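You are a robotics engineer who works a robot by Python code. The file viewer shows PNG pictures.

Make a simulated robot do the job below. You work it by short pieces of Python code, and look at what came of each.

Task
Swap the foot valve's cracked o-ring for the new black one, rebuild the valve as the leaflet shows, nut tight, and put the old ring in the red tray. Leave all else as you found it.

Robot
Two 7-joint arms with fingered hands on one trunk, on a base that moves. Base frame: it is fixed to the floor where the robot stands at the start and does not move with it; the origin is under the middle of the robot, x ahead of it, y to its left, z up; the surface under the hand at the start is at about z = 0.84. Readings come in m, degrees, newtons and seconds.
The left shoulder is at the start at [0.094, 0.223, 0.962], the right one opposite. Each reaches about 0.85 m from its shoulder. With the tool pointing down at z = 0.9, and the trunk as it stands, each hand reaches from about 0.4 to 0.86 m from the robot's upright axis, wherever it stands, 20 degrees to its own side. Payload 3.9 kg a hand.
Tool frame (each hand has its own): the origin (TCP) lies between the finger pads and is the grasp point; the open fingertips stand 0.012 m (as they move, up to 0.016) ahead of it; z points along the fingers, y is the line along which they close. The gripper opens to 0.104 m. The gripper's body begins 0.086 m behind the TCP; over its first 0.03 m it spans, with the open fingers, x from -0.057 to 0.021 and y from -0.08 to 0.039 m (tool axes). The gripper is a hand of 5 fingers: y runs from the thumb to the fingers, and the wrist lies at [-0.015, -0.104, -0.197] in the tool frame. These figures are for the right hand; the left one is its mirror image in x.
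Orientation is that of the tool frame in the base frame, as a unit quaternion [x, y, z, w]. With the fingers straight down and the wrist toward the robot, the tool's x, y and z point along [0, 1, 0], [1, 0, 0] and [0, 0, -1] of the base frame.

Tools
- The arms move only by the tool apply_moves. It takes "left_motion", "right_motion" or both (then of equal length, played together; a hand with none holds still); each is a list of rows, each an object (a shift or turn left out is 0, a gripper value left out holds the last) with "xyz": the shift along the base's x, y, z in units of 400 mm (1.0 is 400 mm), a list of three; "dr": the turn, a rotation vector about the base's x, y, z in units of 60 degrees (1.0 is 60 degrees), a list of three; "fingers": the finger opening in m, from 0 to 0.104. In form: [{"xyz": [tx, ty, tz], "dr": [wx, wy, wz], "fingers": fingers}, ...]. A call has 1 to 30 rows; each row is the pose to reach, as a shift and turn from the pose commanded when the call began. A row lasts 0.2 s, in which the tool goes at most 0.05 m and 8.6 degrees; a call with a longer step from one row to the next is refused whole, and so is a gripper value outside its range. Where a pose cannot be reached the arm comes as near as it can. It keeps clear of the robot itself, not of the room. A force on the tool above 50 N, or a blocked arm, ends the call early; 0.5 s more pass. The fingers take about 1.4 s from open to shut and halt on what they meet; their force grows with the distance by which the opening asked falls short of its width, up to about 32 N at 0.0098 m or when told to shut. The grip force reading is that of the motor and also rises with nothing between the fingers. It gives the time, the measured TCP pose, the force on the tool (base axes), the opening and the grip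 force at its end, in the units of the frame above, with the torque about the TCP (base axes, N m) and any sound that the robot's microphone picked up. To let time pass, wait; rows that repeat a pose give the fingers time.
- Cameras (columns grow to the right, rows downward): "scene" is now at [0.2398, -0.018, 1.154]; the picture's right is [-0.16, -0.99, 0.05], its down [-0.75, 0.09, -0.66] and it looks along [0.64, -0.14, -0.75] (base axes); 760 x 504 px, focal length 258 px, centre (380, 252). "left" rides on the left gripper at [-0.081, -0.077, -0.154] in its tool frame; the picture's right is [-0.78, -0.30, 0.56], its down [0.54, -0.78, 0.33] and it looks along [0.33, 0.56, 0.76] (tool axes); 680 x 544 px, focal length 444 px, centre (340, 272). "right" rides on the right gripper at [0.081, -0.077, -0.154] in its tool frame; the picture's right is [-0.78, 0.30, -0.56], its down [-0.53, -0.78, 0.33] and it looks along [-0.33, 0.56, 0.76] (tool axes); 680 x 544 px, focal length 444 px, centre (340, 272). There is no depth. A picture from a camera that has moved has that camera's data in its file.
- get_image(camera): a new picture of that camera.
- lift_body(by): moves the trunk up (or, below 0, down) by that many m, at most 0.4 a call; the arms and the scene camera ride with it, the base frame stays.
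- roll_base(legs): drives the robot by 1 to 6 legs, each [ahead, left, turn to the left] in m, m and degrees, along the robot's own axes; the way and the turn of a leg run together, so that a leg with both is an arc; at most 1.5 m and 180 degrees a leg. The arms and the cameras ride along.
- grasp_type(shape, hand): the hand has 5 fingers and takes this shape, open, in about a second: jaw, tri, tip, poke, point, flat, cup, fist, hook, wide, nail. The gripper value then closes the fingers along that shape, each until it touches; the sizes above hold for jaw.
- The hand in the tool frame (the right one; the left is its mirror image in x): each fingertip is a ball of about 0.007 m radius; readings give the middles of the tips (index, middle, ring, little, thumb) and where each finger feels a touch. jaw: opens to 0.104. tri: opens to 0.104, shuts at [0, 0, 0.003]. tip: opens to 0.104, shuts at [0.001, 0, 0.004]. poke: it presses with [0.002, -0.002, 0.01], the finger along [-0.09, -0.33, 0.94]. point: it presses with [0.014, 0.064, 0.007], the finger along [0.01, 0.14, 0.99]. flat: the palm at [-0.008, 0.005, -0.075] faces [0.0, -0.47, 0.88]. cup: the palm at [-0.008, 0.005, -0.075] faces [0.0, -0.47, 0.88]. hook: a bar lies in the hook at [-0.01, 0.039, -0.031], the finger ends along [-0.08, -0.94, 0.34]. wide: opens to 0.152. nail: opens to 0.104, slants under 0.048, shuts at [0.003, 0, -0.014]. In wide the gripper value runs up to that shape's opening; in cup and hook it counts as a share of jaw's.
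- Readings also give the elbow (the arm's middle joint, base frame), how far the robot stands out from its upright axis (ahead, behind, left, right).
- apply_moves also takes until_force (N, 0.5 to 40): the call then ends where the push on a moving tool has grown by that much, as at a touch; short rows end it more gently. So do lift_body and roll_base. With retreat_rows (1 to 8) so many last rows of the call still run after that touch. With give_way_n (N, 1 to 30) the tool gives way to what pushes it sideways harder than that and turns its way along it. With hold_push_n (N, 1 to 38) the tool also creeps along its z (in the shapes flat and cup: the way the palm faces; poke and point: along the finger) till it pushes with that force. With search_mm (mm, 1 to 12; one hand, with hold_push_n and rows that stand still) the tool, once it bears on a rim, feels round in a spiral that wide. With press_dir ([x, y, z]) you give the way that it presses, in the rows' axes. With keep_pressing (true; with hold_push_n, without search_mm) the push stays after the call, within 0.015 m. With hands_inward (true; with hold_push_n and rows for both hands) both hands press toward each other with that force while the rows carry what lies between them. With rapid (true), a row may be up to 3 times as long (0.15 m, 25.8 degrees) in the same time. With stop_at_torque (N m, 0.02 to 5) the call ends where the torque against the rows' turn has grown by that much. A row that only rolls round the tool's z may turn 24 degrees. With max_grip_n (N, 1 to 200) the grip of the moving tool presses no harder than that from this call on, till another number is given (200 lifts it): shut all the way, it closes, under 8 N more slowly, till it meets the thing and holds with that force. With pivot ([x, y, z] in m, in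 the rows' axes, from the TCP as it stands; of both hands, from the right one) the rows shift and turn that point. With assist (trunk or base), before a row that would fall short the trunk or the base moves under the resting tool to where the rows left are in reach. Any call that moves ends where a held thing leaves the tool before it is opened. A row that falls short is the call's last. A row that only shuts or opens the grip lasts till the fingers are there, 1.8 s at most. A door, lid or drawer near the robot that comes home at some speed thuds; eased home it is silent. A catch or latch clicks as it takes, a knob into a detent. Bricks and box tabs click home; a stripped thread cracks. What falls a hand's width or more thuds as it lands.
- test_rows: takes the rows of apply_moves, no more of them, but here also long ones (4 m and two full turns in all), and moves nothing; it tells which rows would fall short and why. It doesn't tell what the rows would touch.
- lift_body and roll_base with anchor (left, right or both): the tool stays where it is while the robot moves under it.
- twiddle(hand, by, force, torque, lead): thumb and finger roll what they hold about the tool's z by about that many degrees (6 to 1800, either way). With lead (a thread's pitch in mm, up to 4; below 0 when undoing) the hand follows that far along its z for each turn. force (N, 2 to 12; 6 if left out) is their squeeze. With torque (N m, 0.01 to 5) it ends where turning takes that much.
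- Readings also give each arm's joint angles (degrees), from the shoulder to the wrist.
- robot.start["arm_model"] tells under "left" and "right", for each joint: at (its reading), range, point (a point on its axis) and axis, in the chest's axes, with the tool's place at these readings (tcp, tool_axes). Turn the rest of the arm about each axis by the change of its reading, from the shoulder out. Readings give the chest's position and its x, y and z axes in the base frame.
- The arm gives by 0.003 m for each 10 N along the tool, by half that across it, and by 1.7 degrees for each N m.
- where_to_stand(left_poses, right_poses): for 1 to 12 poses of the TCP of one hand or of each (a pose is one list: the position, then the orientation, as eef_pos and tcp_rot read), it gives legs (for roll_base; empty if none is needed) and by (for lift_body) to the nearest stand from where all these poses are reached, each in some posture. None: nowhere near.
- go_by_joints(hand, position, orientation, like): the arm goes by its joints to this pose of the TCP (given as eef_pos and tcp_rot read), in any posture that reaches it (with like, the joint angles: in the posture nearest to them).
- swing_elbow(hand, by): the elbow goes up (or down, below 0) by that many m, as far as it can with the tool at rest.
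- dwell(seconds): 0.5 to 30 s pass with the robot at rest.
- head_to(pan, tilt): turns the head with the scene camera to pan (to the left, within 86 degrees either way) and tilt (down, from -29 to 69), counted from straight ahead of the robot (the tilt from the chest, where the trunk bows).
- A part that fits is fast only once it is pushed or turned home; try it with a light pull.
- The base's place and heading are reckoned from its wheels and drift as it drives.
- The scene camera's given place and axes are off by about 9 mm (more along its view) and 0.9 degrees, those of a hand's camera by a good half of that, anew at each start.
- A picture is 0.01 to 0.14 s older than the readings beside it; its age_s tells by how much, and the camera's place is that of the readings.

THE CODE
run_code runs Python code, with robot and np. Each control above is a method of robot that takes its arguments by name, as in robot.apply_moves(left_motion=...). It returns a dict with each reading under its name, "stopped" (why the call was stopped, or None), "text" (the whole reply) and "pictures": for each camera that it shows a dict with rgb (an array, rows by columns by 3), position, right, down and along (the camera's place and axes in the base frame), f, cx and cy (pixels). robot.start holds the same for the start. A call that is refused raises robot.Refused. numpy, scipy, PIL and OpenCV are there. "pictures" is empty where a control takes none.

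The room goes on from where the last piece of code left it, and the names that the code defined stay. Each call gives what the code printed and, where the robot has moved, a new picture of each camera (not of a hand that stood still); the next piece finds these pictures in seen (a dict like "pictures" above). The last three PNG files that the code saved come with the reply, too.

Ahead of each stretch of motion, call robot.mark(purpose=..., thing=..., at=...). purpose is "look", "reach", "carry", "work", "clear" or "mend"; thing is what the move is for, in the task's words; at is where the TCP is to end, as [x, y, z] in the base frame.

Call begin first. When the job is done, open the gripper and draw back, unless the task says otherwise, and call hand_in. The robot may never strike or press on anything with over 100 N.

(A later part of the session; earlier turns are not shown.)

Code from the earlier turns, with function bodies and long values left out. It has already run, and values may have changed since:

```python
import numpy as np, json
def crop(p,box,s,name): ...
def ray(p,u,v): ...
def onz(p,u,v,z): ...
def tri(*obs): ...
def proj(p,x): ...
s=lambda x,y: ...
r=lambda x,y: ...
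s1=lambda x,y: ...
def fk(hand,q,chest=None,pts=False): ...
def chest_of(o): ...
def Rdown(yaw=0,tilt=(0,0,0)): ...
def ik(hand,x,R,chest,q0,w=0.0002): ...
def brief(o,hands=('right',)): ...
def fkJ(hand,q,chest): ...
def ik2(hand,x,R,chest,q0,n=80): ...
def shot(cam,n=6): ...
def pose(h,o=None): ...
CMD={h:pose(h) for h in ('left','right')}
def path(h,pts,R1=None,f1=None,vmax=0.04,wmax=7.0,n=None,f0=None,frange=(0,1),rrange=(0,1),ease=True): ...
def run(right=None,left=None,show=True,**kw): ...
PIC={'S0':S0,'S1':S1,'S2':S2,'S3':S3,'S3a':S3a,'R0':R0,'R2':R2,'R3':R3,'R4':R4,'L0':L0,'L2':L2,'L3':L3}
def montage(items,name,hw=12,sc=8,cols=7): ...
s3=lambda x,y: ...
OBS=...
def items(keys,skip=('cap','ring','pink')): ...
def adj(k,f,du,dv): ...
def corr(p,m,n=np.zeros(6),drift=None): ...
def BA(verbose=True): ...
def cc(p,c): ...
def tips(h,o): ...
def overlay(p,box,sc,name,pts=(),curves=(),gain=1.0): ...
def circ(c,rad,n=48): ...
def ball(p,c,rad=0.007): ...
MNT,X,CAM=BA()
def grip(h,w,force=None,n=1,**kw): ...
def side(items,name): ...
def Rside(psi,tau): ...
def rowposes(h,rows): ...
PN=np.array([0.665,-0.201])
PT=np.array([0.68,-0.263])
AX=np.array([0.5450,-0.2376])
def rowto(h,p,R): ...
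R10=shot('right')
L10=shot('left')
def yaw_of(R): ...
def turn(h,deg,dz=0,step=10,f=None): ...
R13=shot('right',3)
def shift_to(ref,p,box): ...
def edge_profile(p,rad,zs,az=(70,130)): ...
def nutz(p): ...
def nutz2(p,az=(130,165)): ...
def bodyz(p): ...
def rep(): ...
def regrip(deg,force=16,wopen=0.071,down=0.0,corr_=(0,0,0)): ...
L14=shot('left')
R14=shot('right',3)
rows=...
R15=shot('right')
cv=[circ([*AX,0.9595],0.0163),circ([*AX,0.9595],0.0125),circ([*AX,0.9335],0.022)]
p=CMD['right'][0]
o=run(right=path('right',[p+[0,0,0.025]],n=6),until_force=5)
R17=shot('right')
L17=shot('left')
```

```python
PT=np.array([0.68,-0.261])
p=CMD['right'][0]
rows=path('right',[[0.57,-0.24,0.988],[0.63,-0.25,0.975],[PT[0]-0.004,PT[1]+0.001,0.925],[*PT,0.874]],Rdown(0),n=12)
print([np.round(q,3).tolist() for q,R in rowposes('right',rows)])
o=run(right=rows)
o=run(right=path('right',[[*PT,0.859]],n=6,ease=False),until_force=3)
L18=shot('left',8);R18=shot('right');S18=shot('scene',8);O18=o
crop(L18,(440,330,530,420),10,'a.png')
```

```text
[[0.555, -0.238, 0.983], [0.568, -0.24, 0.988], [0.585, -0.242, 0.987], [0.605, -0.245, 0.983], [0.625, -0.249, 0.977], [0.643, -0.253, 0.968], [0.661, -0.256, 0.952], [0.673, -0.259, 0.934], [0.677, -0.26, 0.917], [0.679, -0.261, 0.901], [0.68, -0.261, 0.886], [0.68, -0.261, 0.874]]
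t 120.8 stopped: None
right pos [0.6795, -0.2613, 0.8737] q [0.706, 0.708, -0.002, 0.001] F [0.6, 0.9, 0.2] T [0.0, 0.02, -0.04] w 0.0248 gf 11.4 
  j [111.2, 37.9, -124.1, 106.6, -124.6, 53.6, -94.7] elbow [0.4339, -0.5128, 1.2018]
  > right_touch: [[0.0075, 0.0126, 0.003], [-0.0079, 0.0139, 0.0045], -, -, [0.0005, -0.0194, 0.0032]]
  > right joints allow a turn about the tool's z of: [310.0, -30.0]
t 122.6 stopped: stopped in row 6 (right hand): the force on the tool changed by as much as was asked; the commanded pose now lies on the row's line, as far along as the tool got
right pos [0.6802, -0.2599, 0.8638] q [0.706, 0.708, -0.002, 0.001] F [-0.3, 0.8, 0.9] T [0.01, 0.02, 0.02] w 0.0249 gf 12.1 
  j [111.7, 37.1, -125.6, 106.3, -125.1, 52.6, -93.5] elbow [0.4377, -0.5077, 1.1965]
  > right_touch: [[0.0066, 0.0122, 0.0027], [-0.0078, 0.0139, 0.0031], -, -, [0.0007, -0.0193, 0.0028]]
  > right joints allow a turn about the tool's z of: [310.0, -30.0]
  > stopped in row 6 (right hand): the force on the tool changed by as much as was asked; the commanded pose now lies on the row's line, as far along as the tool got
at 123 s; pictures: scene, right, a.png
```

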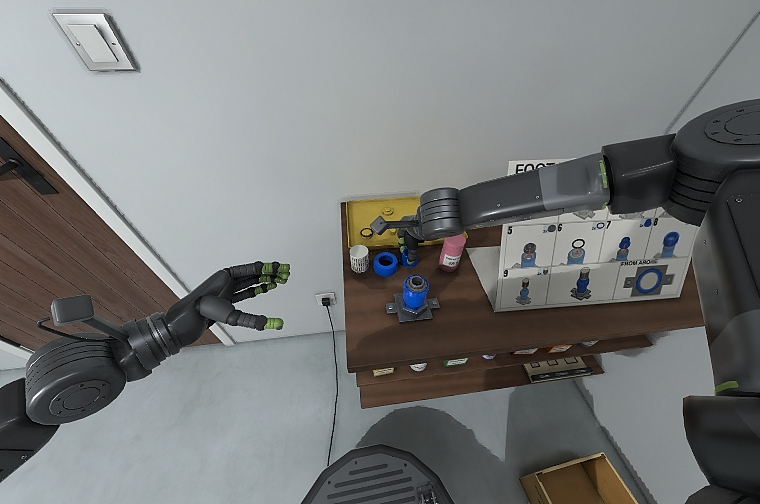

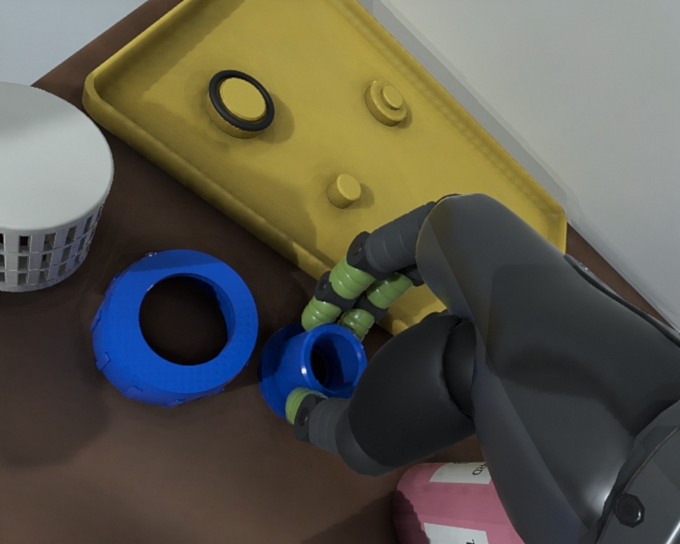

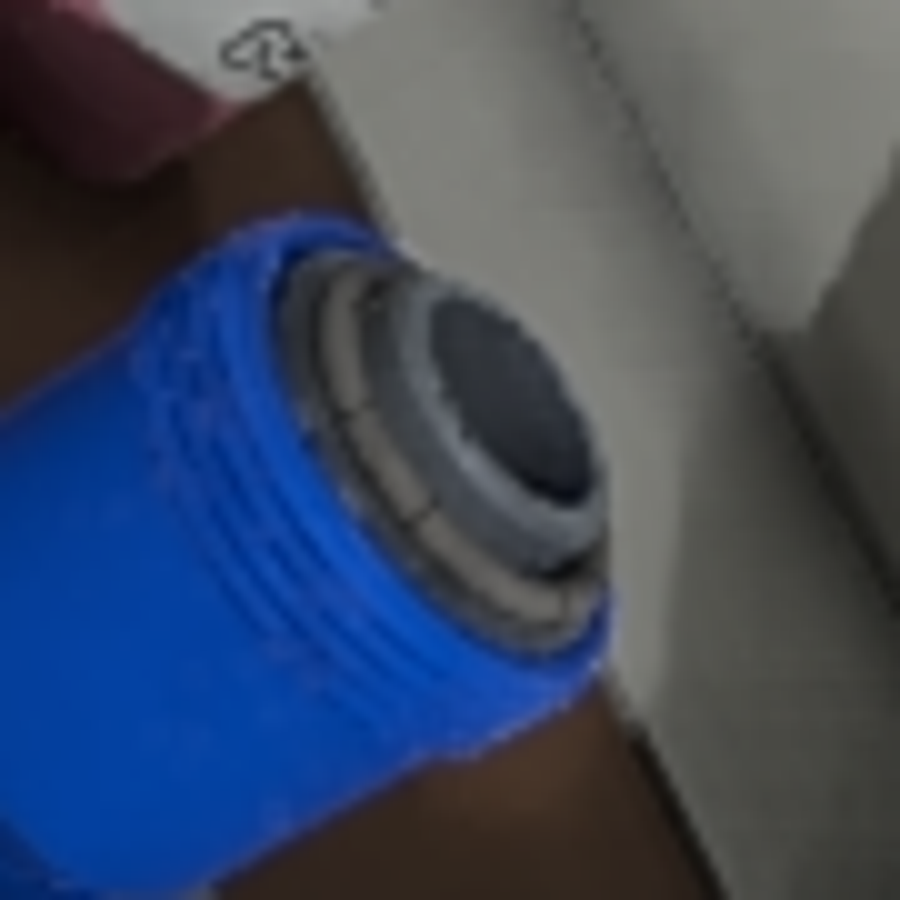

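```python
G_tailDown=pose('right')
for k,p_ in (('R10',R10),('R13',R13),('R14',R14),('R15',R15),('R17',R17),('R18',R18),('L18',L18),('L10',L10),('S18',S18)): PIC[k]=p_
want={'R5':['bL','hFL','hFR','ring','p2','p3','tBL'],'R10':['bL','hFL','lF','pink','lBL'],'R13':['bL','bR','hFL','hFR','tBL'],'R14':['ring','p2'],'R15':['bL','hFL','hFR','ring','p2','p3'],'R17':['bL','bR','hFL','hFR','ring','p2','p3'],'R18':['ring','p2','p3'],
'L7':['ring','p2','p3','p4','tBL','lBL'],'L8':['ring','p2','p3','p4','lBL','hFL','hFR'],'L10':['bL','hFL','hFR','ring','p2','tBL','lBL','pink']}
NEW=[(k,f,*proj(cc(PIC[k],k[0]),X[f])) for k in want for f in want[k]]
small=[x for x in NEW if x[1] not in('ring','pink')];big=[x for x in NEW if x[1] in('ring','pink')]
montage(small,'a.png',hw=16,sc=6,cols=8)
montage(big,'b.png',hw=42,sc=4,cols=4)
```

```text
at 123 s; pictures: a.png, b.png
```

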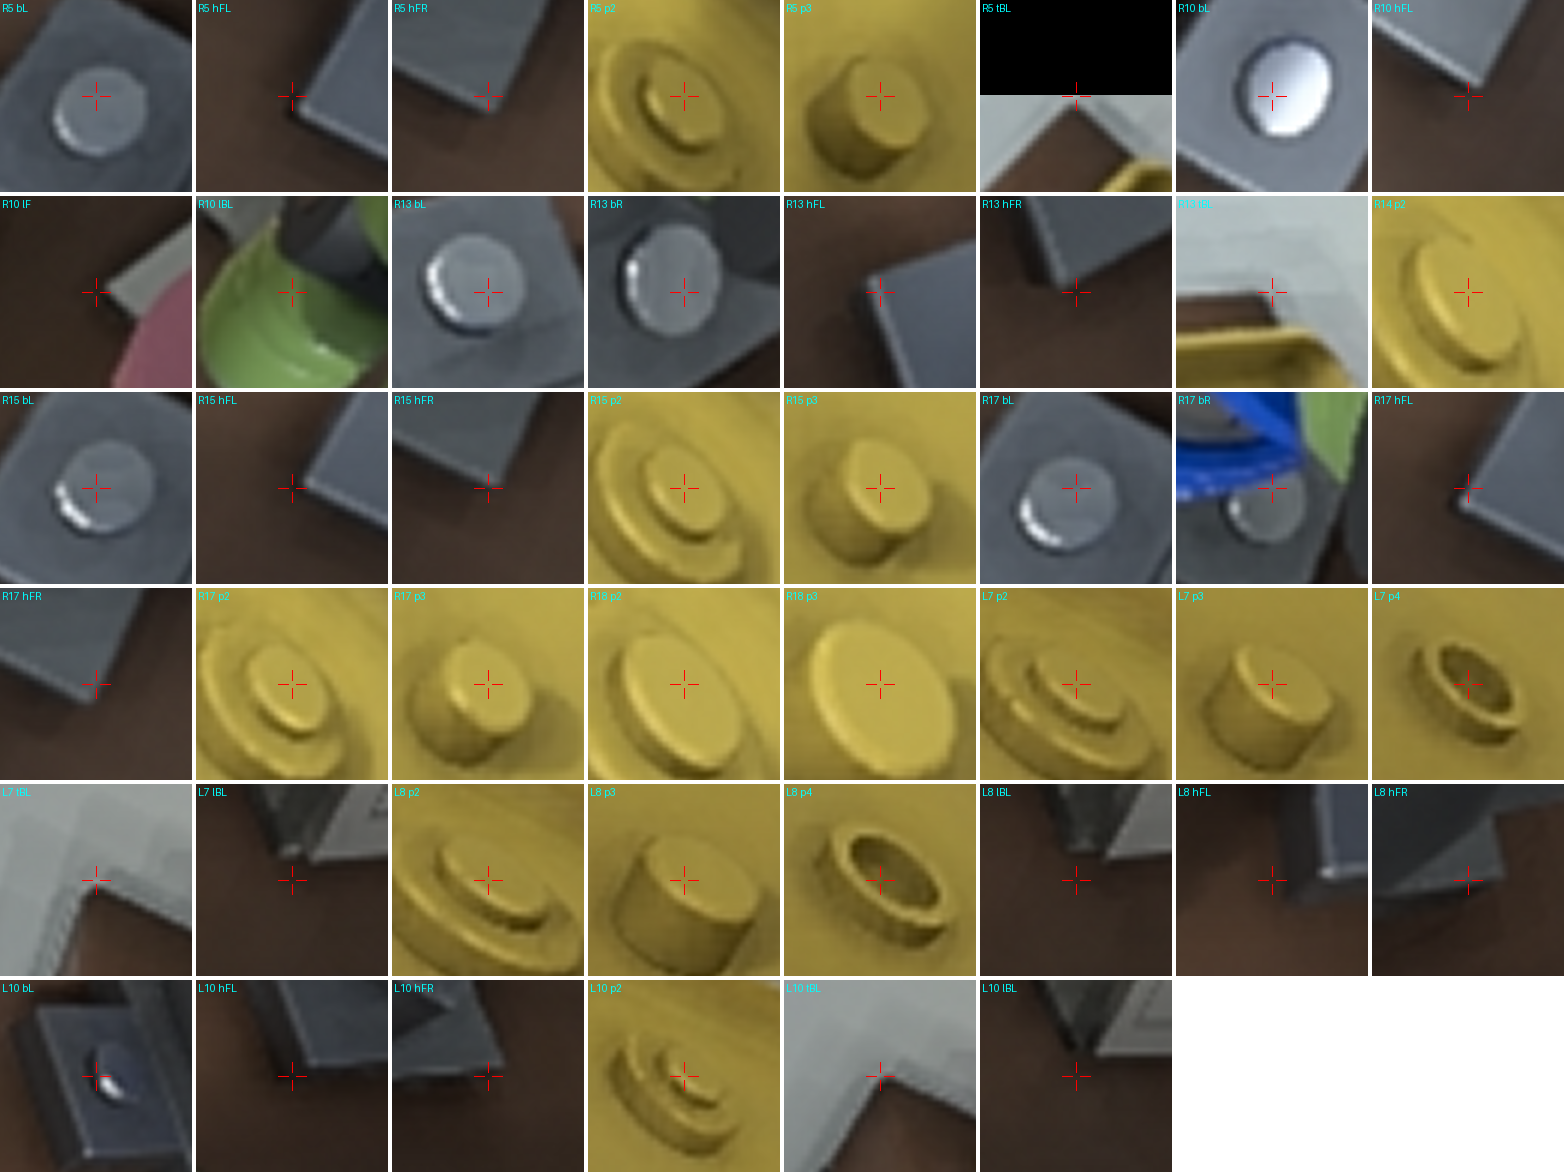

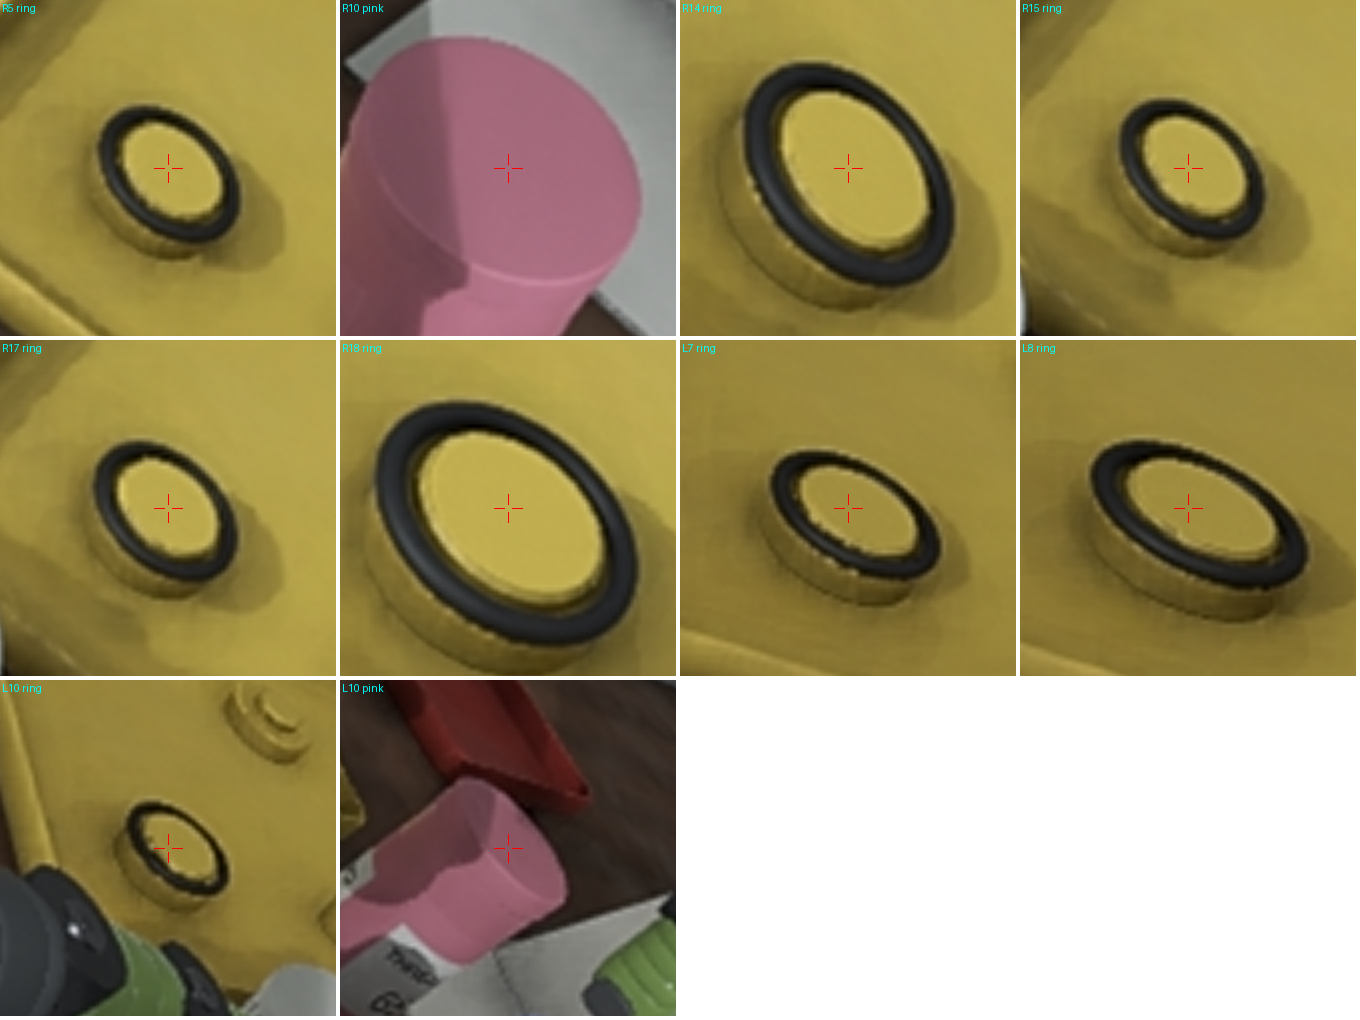

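```python
d6={('R5','bL'):(8,12),('R5','hFL'):(8,12),('R5','hFR'):(2,12),('R5','p2'):(2,8),('R5','p3'):(7,5),('R5','tBL'):(0,7),('R10','bL'):(18,-7),('R10','hFL'):(11,-11),('R10','lF'):(8,-3),('R13','bL'):(-7,-13),('R13','bR'):(-6,-12),('R13','hFL'):(-8,-10),('R13','hFR'):(-14,-6),('R13','tBL'):(-12,0),('R14','p2'):(0,11),('R15','bL'):(15,-4),('R15','hFL'):(14,-4),('R15','hFR'):(8,-4),('R15','p2'):(5,0),('R15','p3'):(9,-3),('R17','bL'):(-3,12),('R17','bR'):(0,14),('R17','hFL'):(-7,13),('R17','hFR'):(-6,15),('R17','p2'):(-2,4),('R17','p3'):(0,3),('R18','p2'):(-1,16),('R18','p3'):(4,13),('L7','p2'):(4,0),('L7','p3'):(13,1),('L7','p4'):(8,-4),('L7','tBL'):(-4,6),('L8','p2'):(8,-6),('L8','p3'):(17,-2),('L8','p4'):(13,-8),('L8','hFL'):(54,-6),('L8','hFR'):(37,-6),('L10','bL'):(24,-5),('L10','hFL'):(19,-12),('L10','hFR'):(16,-13),('L10','p2'):(12,-5),('L10','tBL'):(4,-2)}
d4={('R5','ring'):(1,6),('R14','ring'):(1,5),('R15','ring'):(4,0),('R17','ring'):(-3,2),('R18','ring'):(0,12),('L7','ring'):(8,6),('L8','ring'):(11,4),('L10','ring'):(10,0),('R10','pink'):(-8,-10)}
for k,f,u,v in NEW:
    if (k,f) in d6: OBS.setdefault(k,{})[f]=(u+d6[k,f][0]/6,v+d6[k,f][1]/6)
    if (k,f) in d4: OBS.setdefault(k,{})[f]=(u+d4[k,f][0]/4,v+d4[k,f][1]/4)
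MNT,X,CAM=BA()
AXb=(X['bL']+X['bR'])[:2]/2;print(AXb)
c=X['ring']
side([(CAM['R18'],(195,55,290,150),8,dict(curves=[circ(c,0.0152)])),(CAM['L8'],(60,70,150,160),8,dict(curves=[circ(c,0.0152),circ(c-[0,0,0.009],0.0165)]))],'a.png')
A=AXb
cv=[circ([*A,0.9290],0.0152,36),circ([*A,0.927],0.0195,36),circ([*A,0.926],0.023,36),circ([*A,0.935],0.0125,36)]
CAM['L18']=dict(CAM['L10'],rgb=L18['rgb']);sh=shift_to(L10,L18,(372,370,425,452));CAM['L18']['cx']+=sh[0];CAM['L18']['cy']+=sh[1]
side([(CAM['R17'],(215,325,325,435),7,dict(curves=cv,gain=1.4)),(CAM['L18'],(445,335,525,415),10,dict(curves=cv,gain=1.6))],'b.png')
```

```text
cost 65.1489839219167 455 drift [-0.0009  0.0011  0.0021]
S [2.8911 8.1603 4.5456] [ 0.2611 -0.7498 -0.0409] sd [1.0898 1.175  0.7922]
R [ 6.4607 -1.7606 -8.3828] [0.0842 0.1548 0.1509] sd [0.6477 0.6548 0.7441]
L [ 2.3878 -6.572  -6.2815] [-0.5464 -0.1339  0.5656] sd [1.0096 1.009  0.8123]
bL [ 0.5468 -0.1908  0.8512] sd mm [0.5 0.5 1. ]
bR [ 0.5435 -0.2853  0.8511] sd mm [0.6 0.6 1. ]
cap [ 0.5445 -0.2377  1.0076] sd mm [0.7 0.6 0.9]
hFL [ 0.5117 -0.2023  0.8477] sd mm [0.5 0.5 1. ]
hFR [ 0.5096 -0.2714  0.8478] sd mm [0.5 0.6 1. ]
lBL [ 0.5042 -0.4078  0.8427] sd mm [0.7 0.9 1.4]
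lF [ 0.6966 -0.4218  0.8413] sd mm [1.  1.  1.5]
lTL [ 0.6544 -0.4179  1.1061] sd mm [1.  0.8 0.9]
p2 [ 0.8789 -0.2457  0.8558] sd mm [1.3 0.7 1.2]
p3 [ 0.7832 -0.2422  0.855 ] sd mm [1.1 0.6 1.2]
p4 [ 0.7802 -0.314   0.8494] sd mm [1.1 0.8 1.2]
pink [ 0.6489 -0.3542  0.928 ] sd mm [0.7 0.8 1.2]
ring [ 0.7855 -0.1696  0.8545] sd mm [0.9 0.6 1. ]
tBL [ 0.9578 -0.1077  0.8401] sd mm [1.5 0.8 1.3]
[ 0.5451 -0.2381]
at 123 s; pictures: a.png, b.png
```

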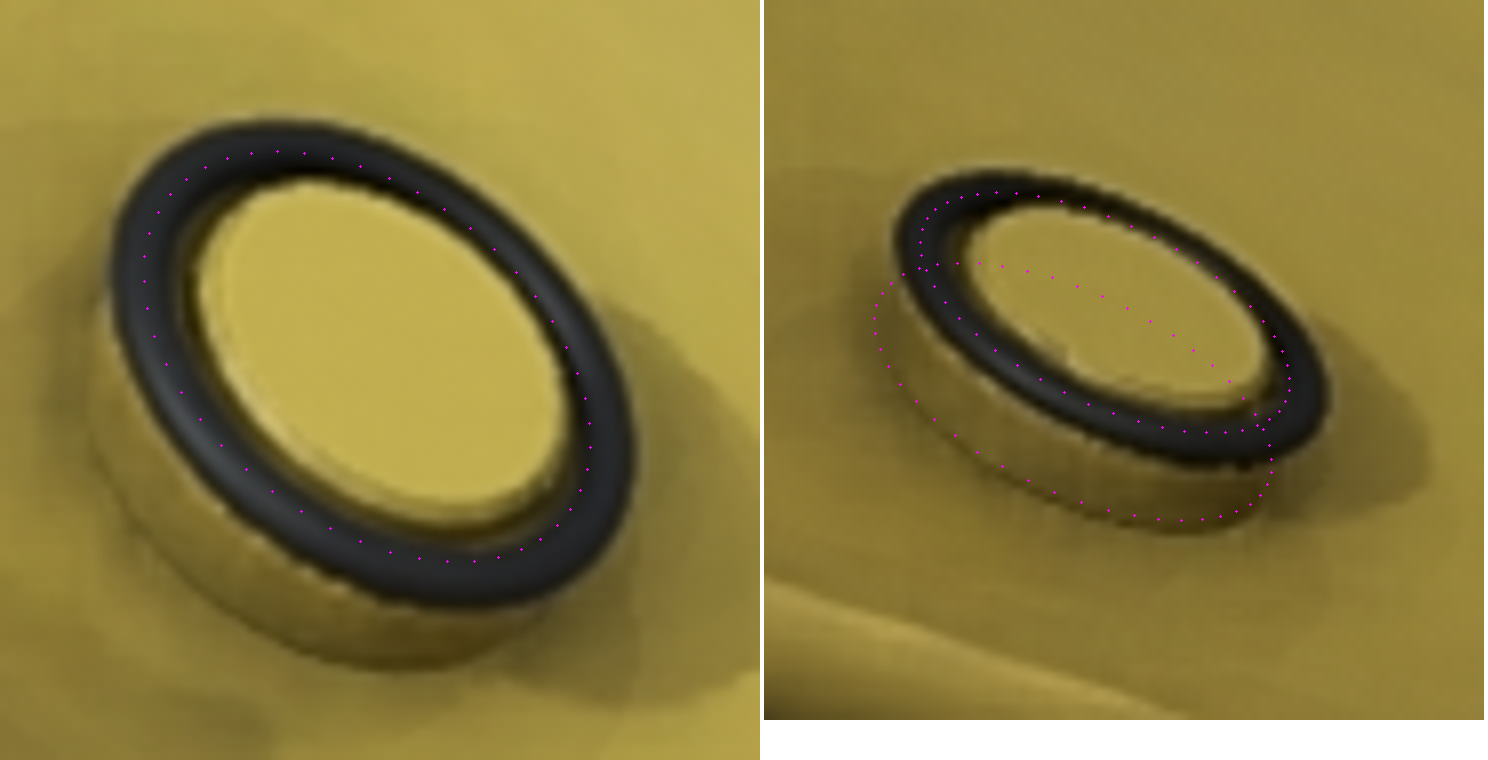

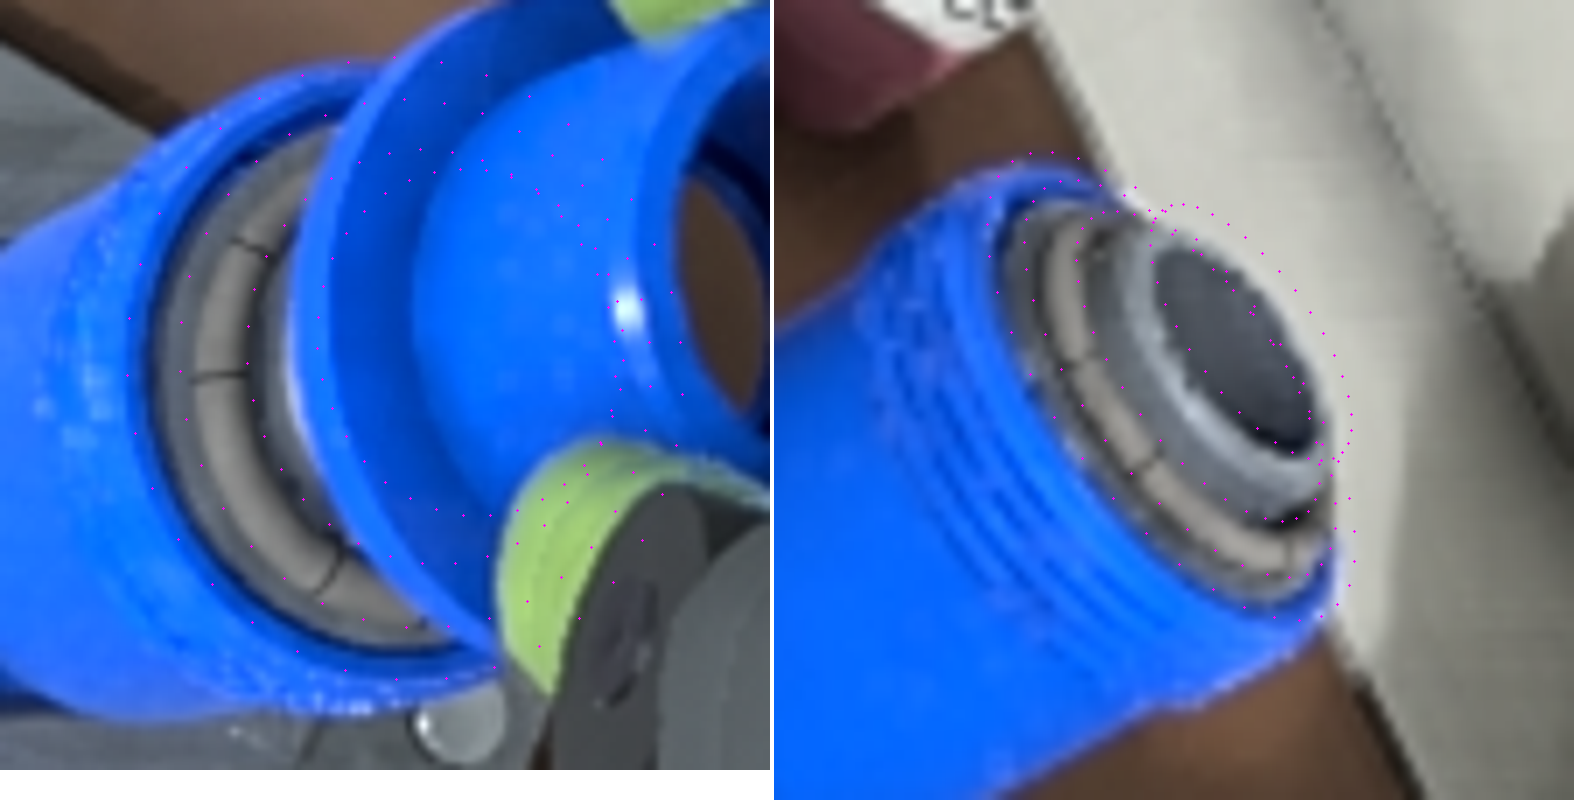

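```python
RN=X['ring'].copy()
CMD['right']=pose('right');p=CMD['right'][0]
robot.mark(purpose='reach',thing='new black o-ring',at=[RN[0],RN[1],0.859])
rows=[{'fingers':0.036},{'fingers':0.047}]+path('right',[p+[0.001,0,0.032],[0.72,-0.23,0.91],[RN[0]-0.006,RN[1]-0.005,0.90],[RN[0],RN[1],0.88]],Rdown(0),f0=0.047,f1=0.048,n=11)
print([np.round(q,3).tolist() for q,R in rowposes('right',rows[2:])])
print(robot.test_rows(right_motion=rows)['text'])
o=run(right=rows)
R19=shot('right');L19=shot('left');O19=o
tp=tips('right',o);print(tp,o['chest position'])
p=cc(R19,'R')
overlay(p,(220,260,400,460),5,'a.png',pts=list(tp[[0,1,4]]),curves=[circ(RN,0.0154)]+[ball(p,t) for t in tp[[0,1]]],gain=1.2)
p=cc(L19,'L')
overlay(p,(270,150,370,250),9,'b.png',pts=list(tp[[0,1,4]]),curves=[circ(RN,0.0154)]+[ball(p,t) for t in tp[[0,1,4]]],gain=1.4)
```

```text
[[0.68, -0.26, 0.877], [0.681, -0.26, 0.891], [0.684, -0.258, 0.9], [0.7, -0.246, 0.907], [0.72, -0.23, 0.91], [0.737, -0.215, 0.909], [0.754, -0.199, 0.908], [0.768, -0.185, 0.905], [0.778, -0.176, 0.901], [0.783, -0.172, 0.892], [0.785, -0.17, 0.88]]
every row is in reach
right fingertips at the last pose, as now bent (base frame): [[0.8, -0.161, 0.876], [0.803, -0.179, 0.875], [0.781, -0.195, 0.944], [0.779, -0.207, 0.95], [0.763, -0.17, 0.876]]
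t 126.9 stopped: None
right pos [0.7858, -0.17, 0.8796] q [0.709, 0.706, 0.003, 0.001] F [0.6, -0.3, 0.4] T [-0.01, 0.0, -0.01] w 0.0479 gf 0.0 
  j [105.4, 16.3, -118.9, 74.2, -109.8, 50.6, -107.8] elbow [0.4889, -0.3942, 1.1786]
  > right joints allow a turn about the tool's z of: [70.0, -30.0]
[[ 0.8168 -0.1615  0.8761]
 [ 0.8174 -0.1791  0.8754]
 [ 0.7784 -0.1956  0.9351]
 [ 0.7777 -0.2055  0.9412]
 [ 0.7553 -0.1705  0.8762]] [0.1364, -0.0983, 1.1309]
at 127 s; pictures: scene, right, a.png, b.png
```

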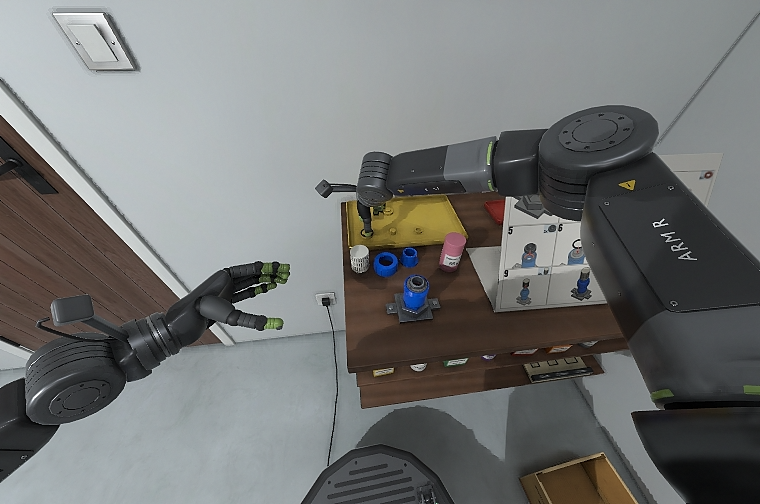

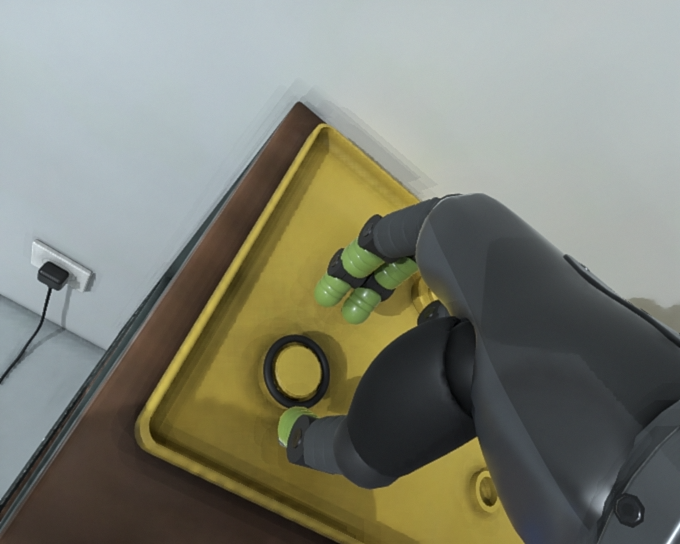

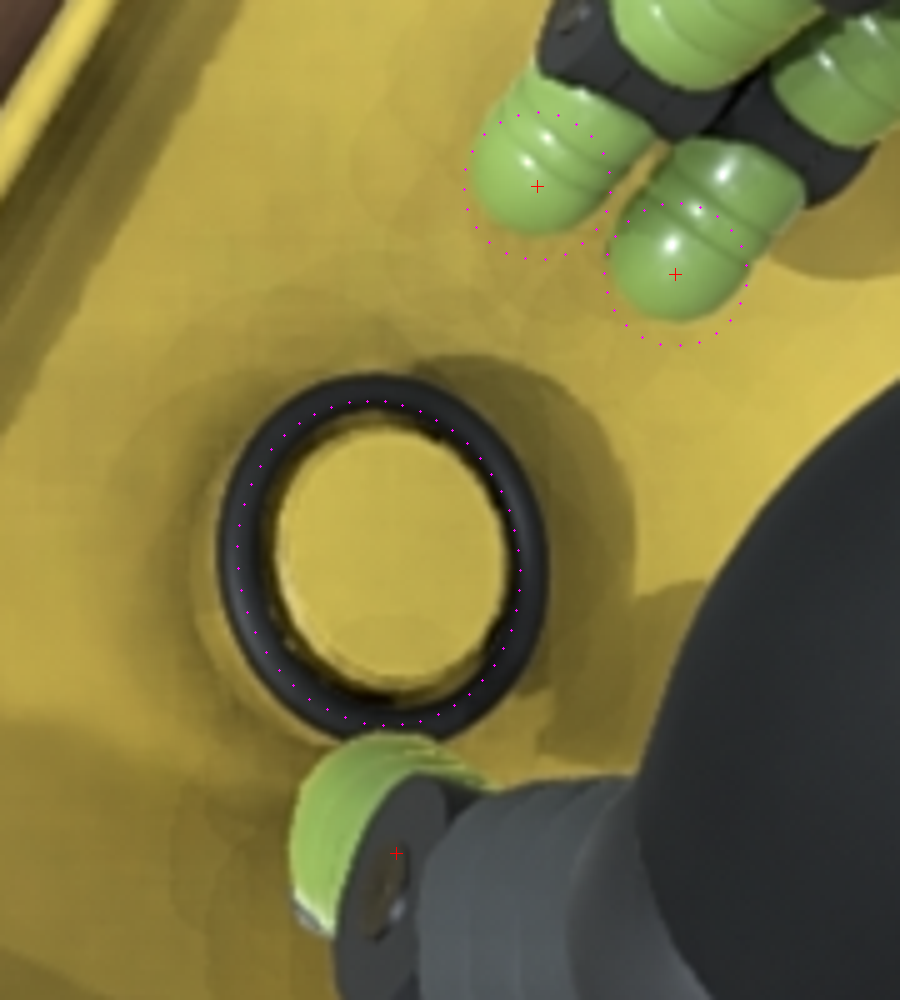

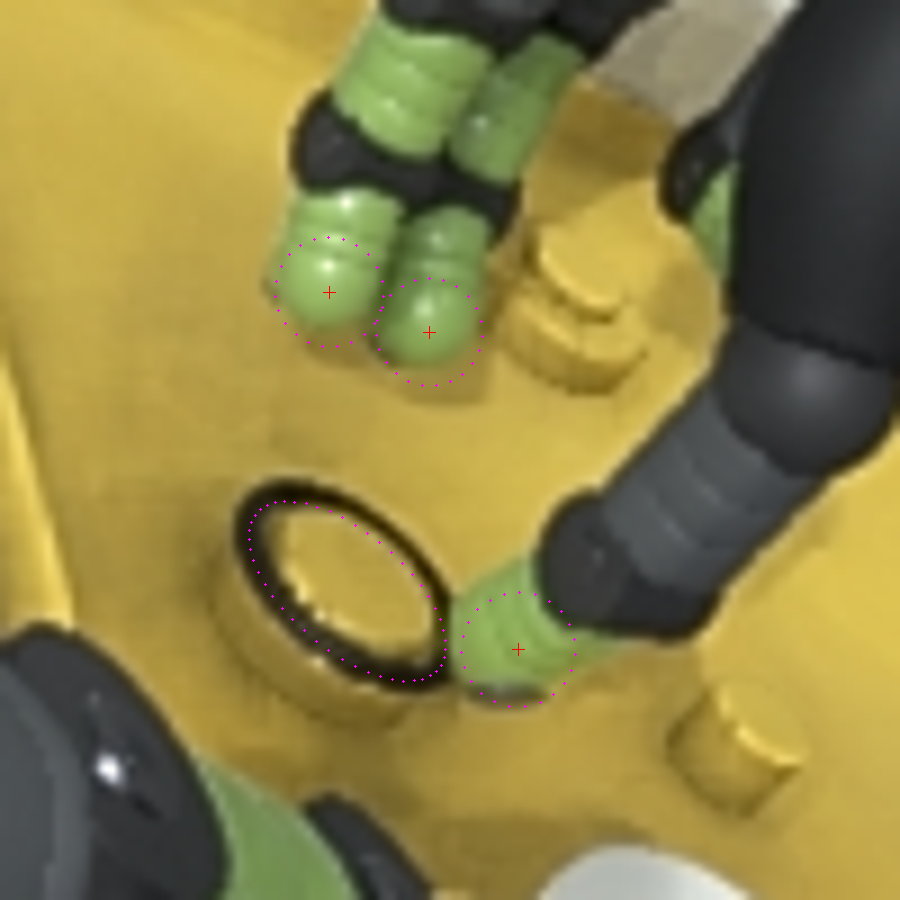

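```python
CMD['right']=pose('right')
o=run(right=path('right',[[RN[0]+0.0012,RN[1]-0.0002,0.8588]],Rdown(0),n=5),until_force=4)
o=run(right=[{'fingers':0.0}],max_grip_n=5)
R20=shot('right');L20=shot('left');O20=o
tp=tips('right',o);print(tp)
overlay(cc(R20,'R'),(240,270,400,450),5,'a.png',pts=list(tp[[0,1,4]]),curves=[circ(RN,0.0154)],gain=1.2)
overlay(cc(L20,'L'),(270,160,360,250),9,'b.png',gain=1.4)
```

```text
t 128.9 stopped: None
right pos [0.7868, -0.1705, 0.8587] q [0.706, 0.709, -0.001, 0.0] F [-0.3, -0.4, 0.7] T [0.01, -0.03, 0.01] w 0.0479 gf 0.0 
  j [103.3, 15.6, -120.4, 73.0, -111.1, 48.4, -107.0] elbow [0.4886, -0.3938, 1.1694]
  > right joints allow a turn about the tool's z of: [70.0, -30.0]
t 130.3 stopped: None
right pos [0.7863, -0.1695, 0.8577] q [0.706, 0.709, -0.001, 0.0] F [-0.2, 0.0, -0.1] T [0.01, -0.01, 0.01] w 0.0303 gf 3.7 
  j [103.2, 15.5, -120.4, 72.8, -111.0, 48.3, -107.2] elbow [0.4935, -0.394, 1.1697]
  > right_touch: [[0.0071, 0.0162, 0.0038], [-0.0064, 0.0168, 0.0036], -, -, [0.0, -0.0177, 0.0025]]
  > right joints allow a turn about the tool's z of: [70.0, -30.0]
[[ 0.8082 -0.1597  0.8538]
 [ 0.8081 -0.1787  0.854 ]
 [ 0.7797 -0.194   0.9142]
 [ 0.7783 -0.2055  0.9209]
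 [ 0.7612 -0.1689  0.855 ]]
at 130 s; pictures: scene, right, a.png, b.png
```

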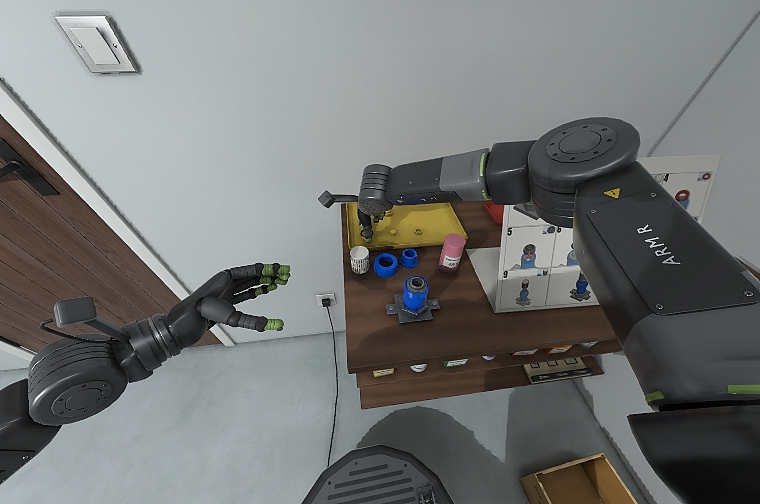

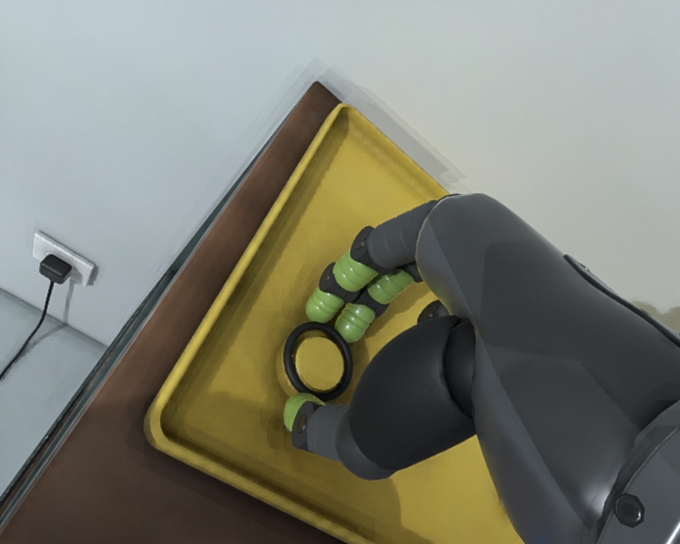

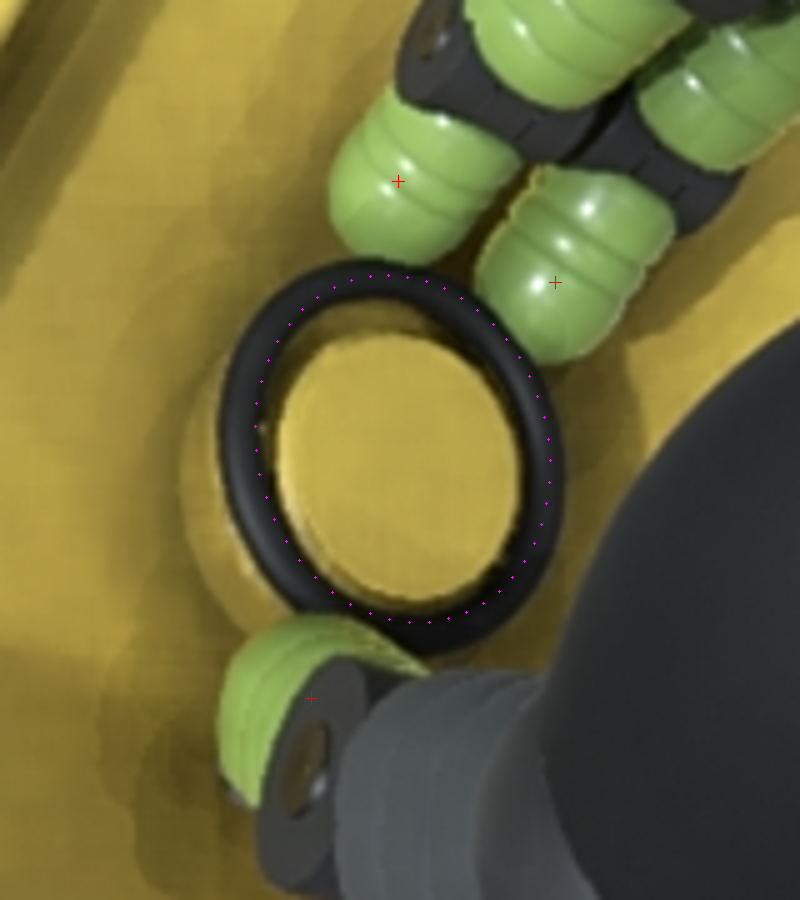

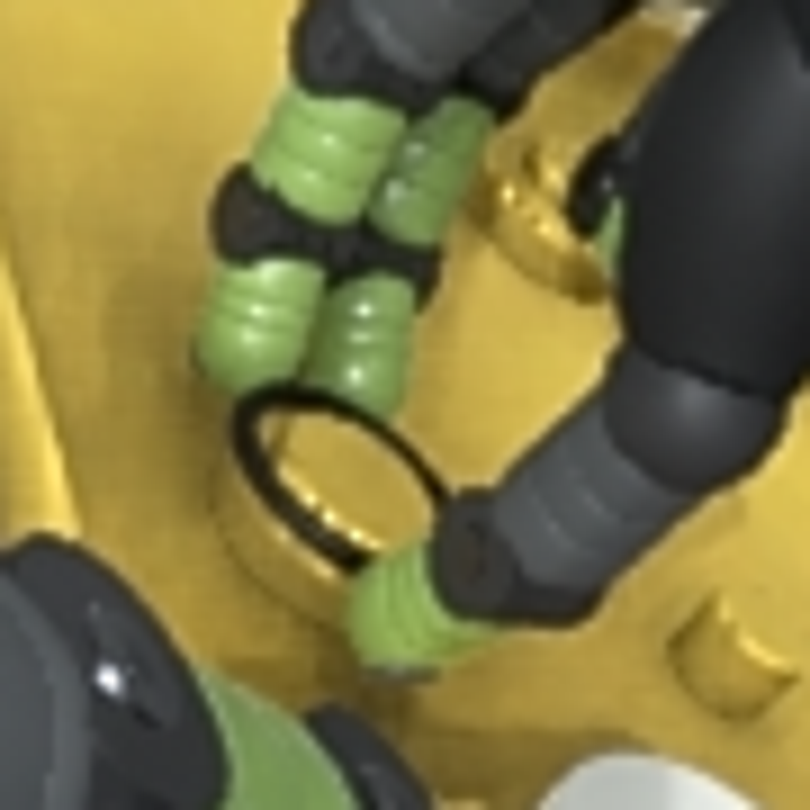

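```python
robot.mark(purpose='carry',thing='new black o-ring',at=[0.50,-0.39,1.0])
p=CMD['right'][0]
o=run(right=path('right',[p+[0,0,0.028]],n=5),until_force=4)
R21=shot('right');L21=shot('left');O21=o
tp=tips('right',o);print(tp)
side([(cc(R21,'R'),(250,280,390,440),5,dict(pts=list(tp[[0,1,4]]),gain=1.2)),(cc(L21,'L'),(290,150,370,230),10,dict(gain=1.4))],'a.png')
```

```text
t 131.9 stopped: None
right pos [0.7873, -0.1689, 0.8865] q [0.706, 0.709, -0.001, 0.0] F [0.4, -0.9, -0.2] T [0.02, -0.01, 0.02] w 0.0303 gf 4.8 
  j [105.8, 16.2, -119.1, 74.0, -108.6, 50.4, -109.1] elbow [0.4902, -0.3958, 1.1852]
  > right_touch: [[0.007, 0.016, 0.0042], [-0.0052, 0.0164, 0.004], -, -, [0.0011, -0.019, 0.0036]]
  > right joints allow a turn about the tool's z of: [70.0, -30.0]
[[ 0.8095 -0.1599  0.8826]
 [ 0.8088 -0.177   0.8823]
 [ 0.7829 -0.194   0.9507]
 [ 0.7804 -0.2061  0.9556]
 [ 0.7622 -0.1683  0.8838]]
at 132 s; pictures: scene, right, a.png
```

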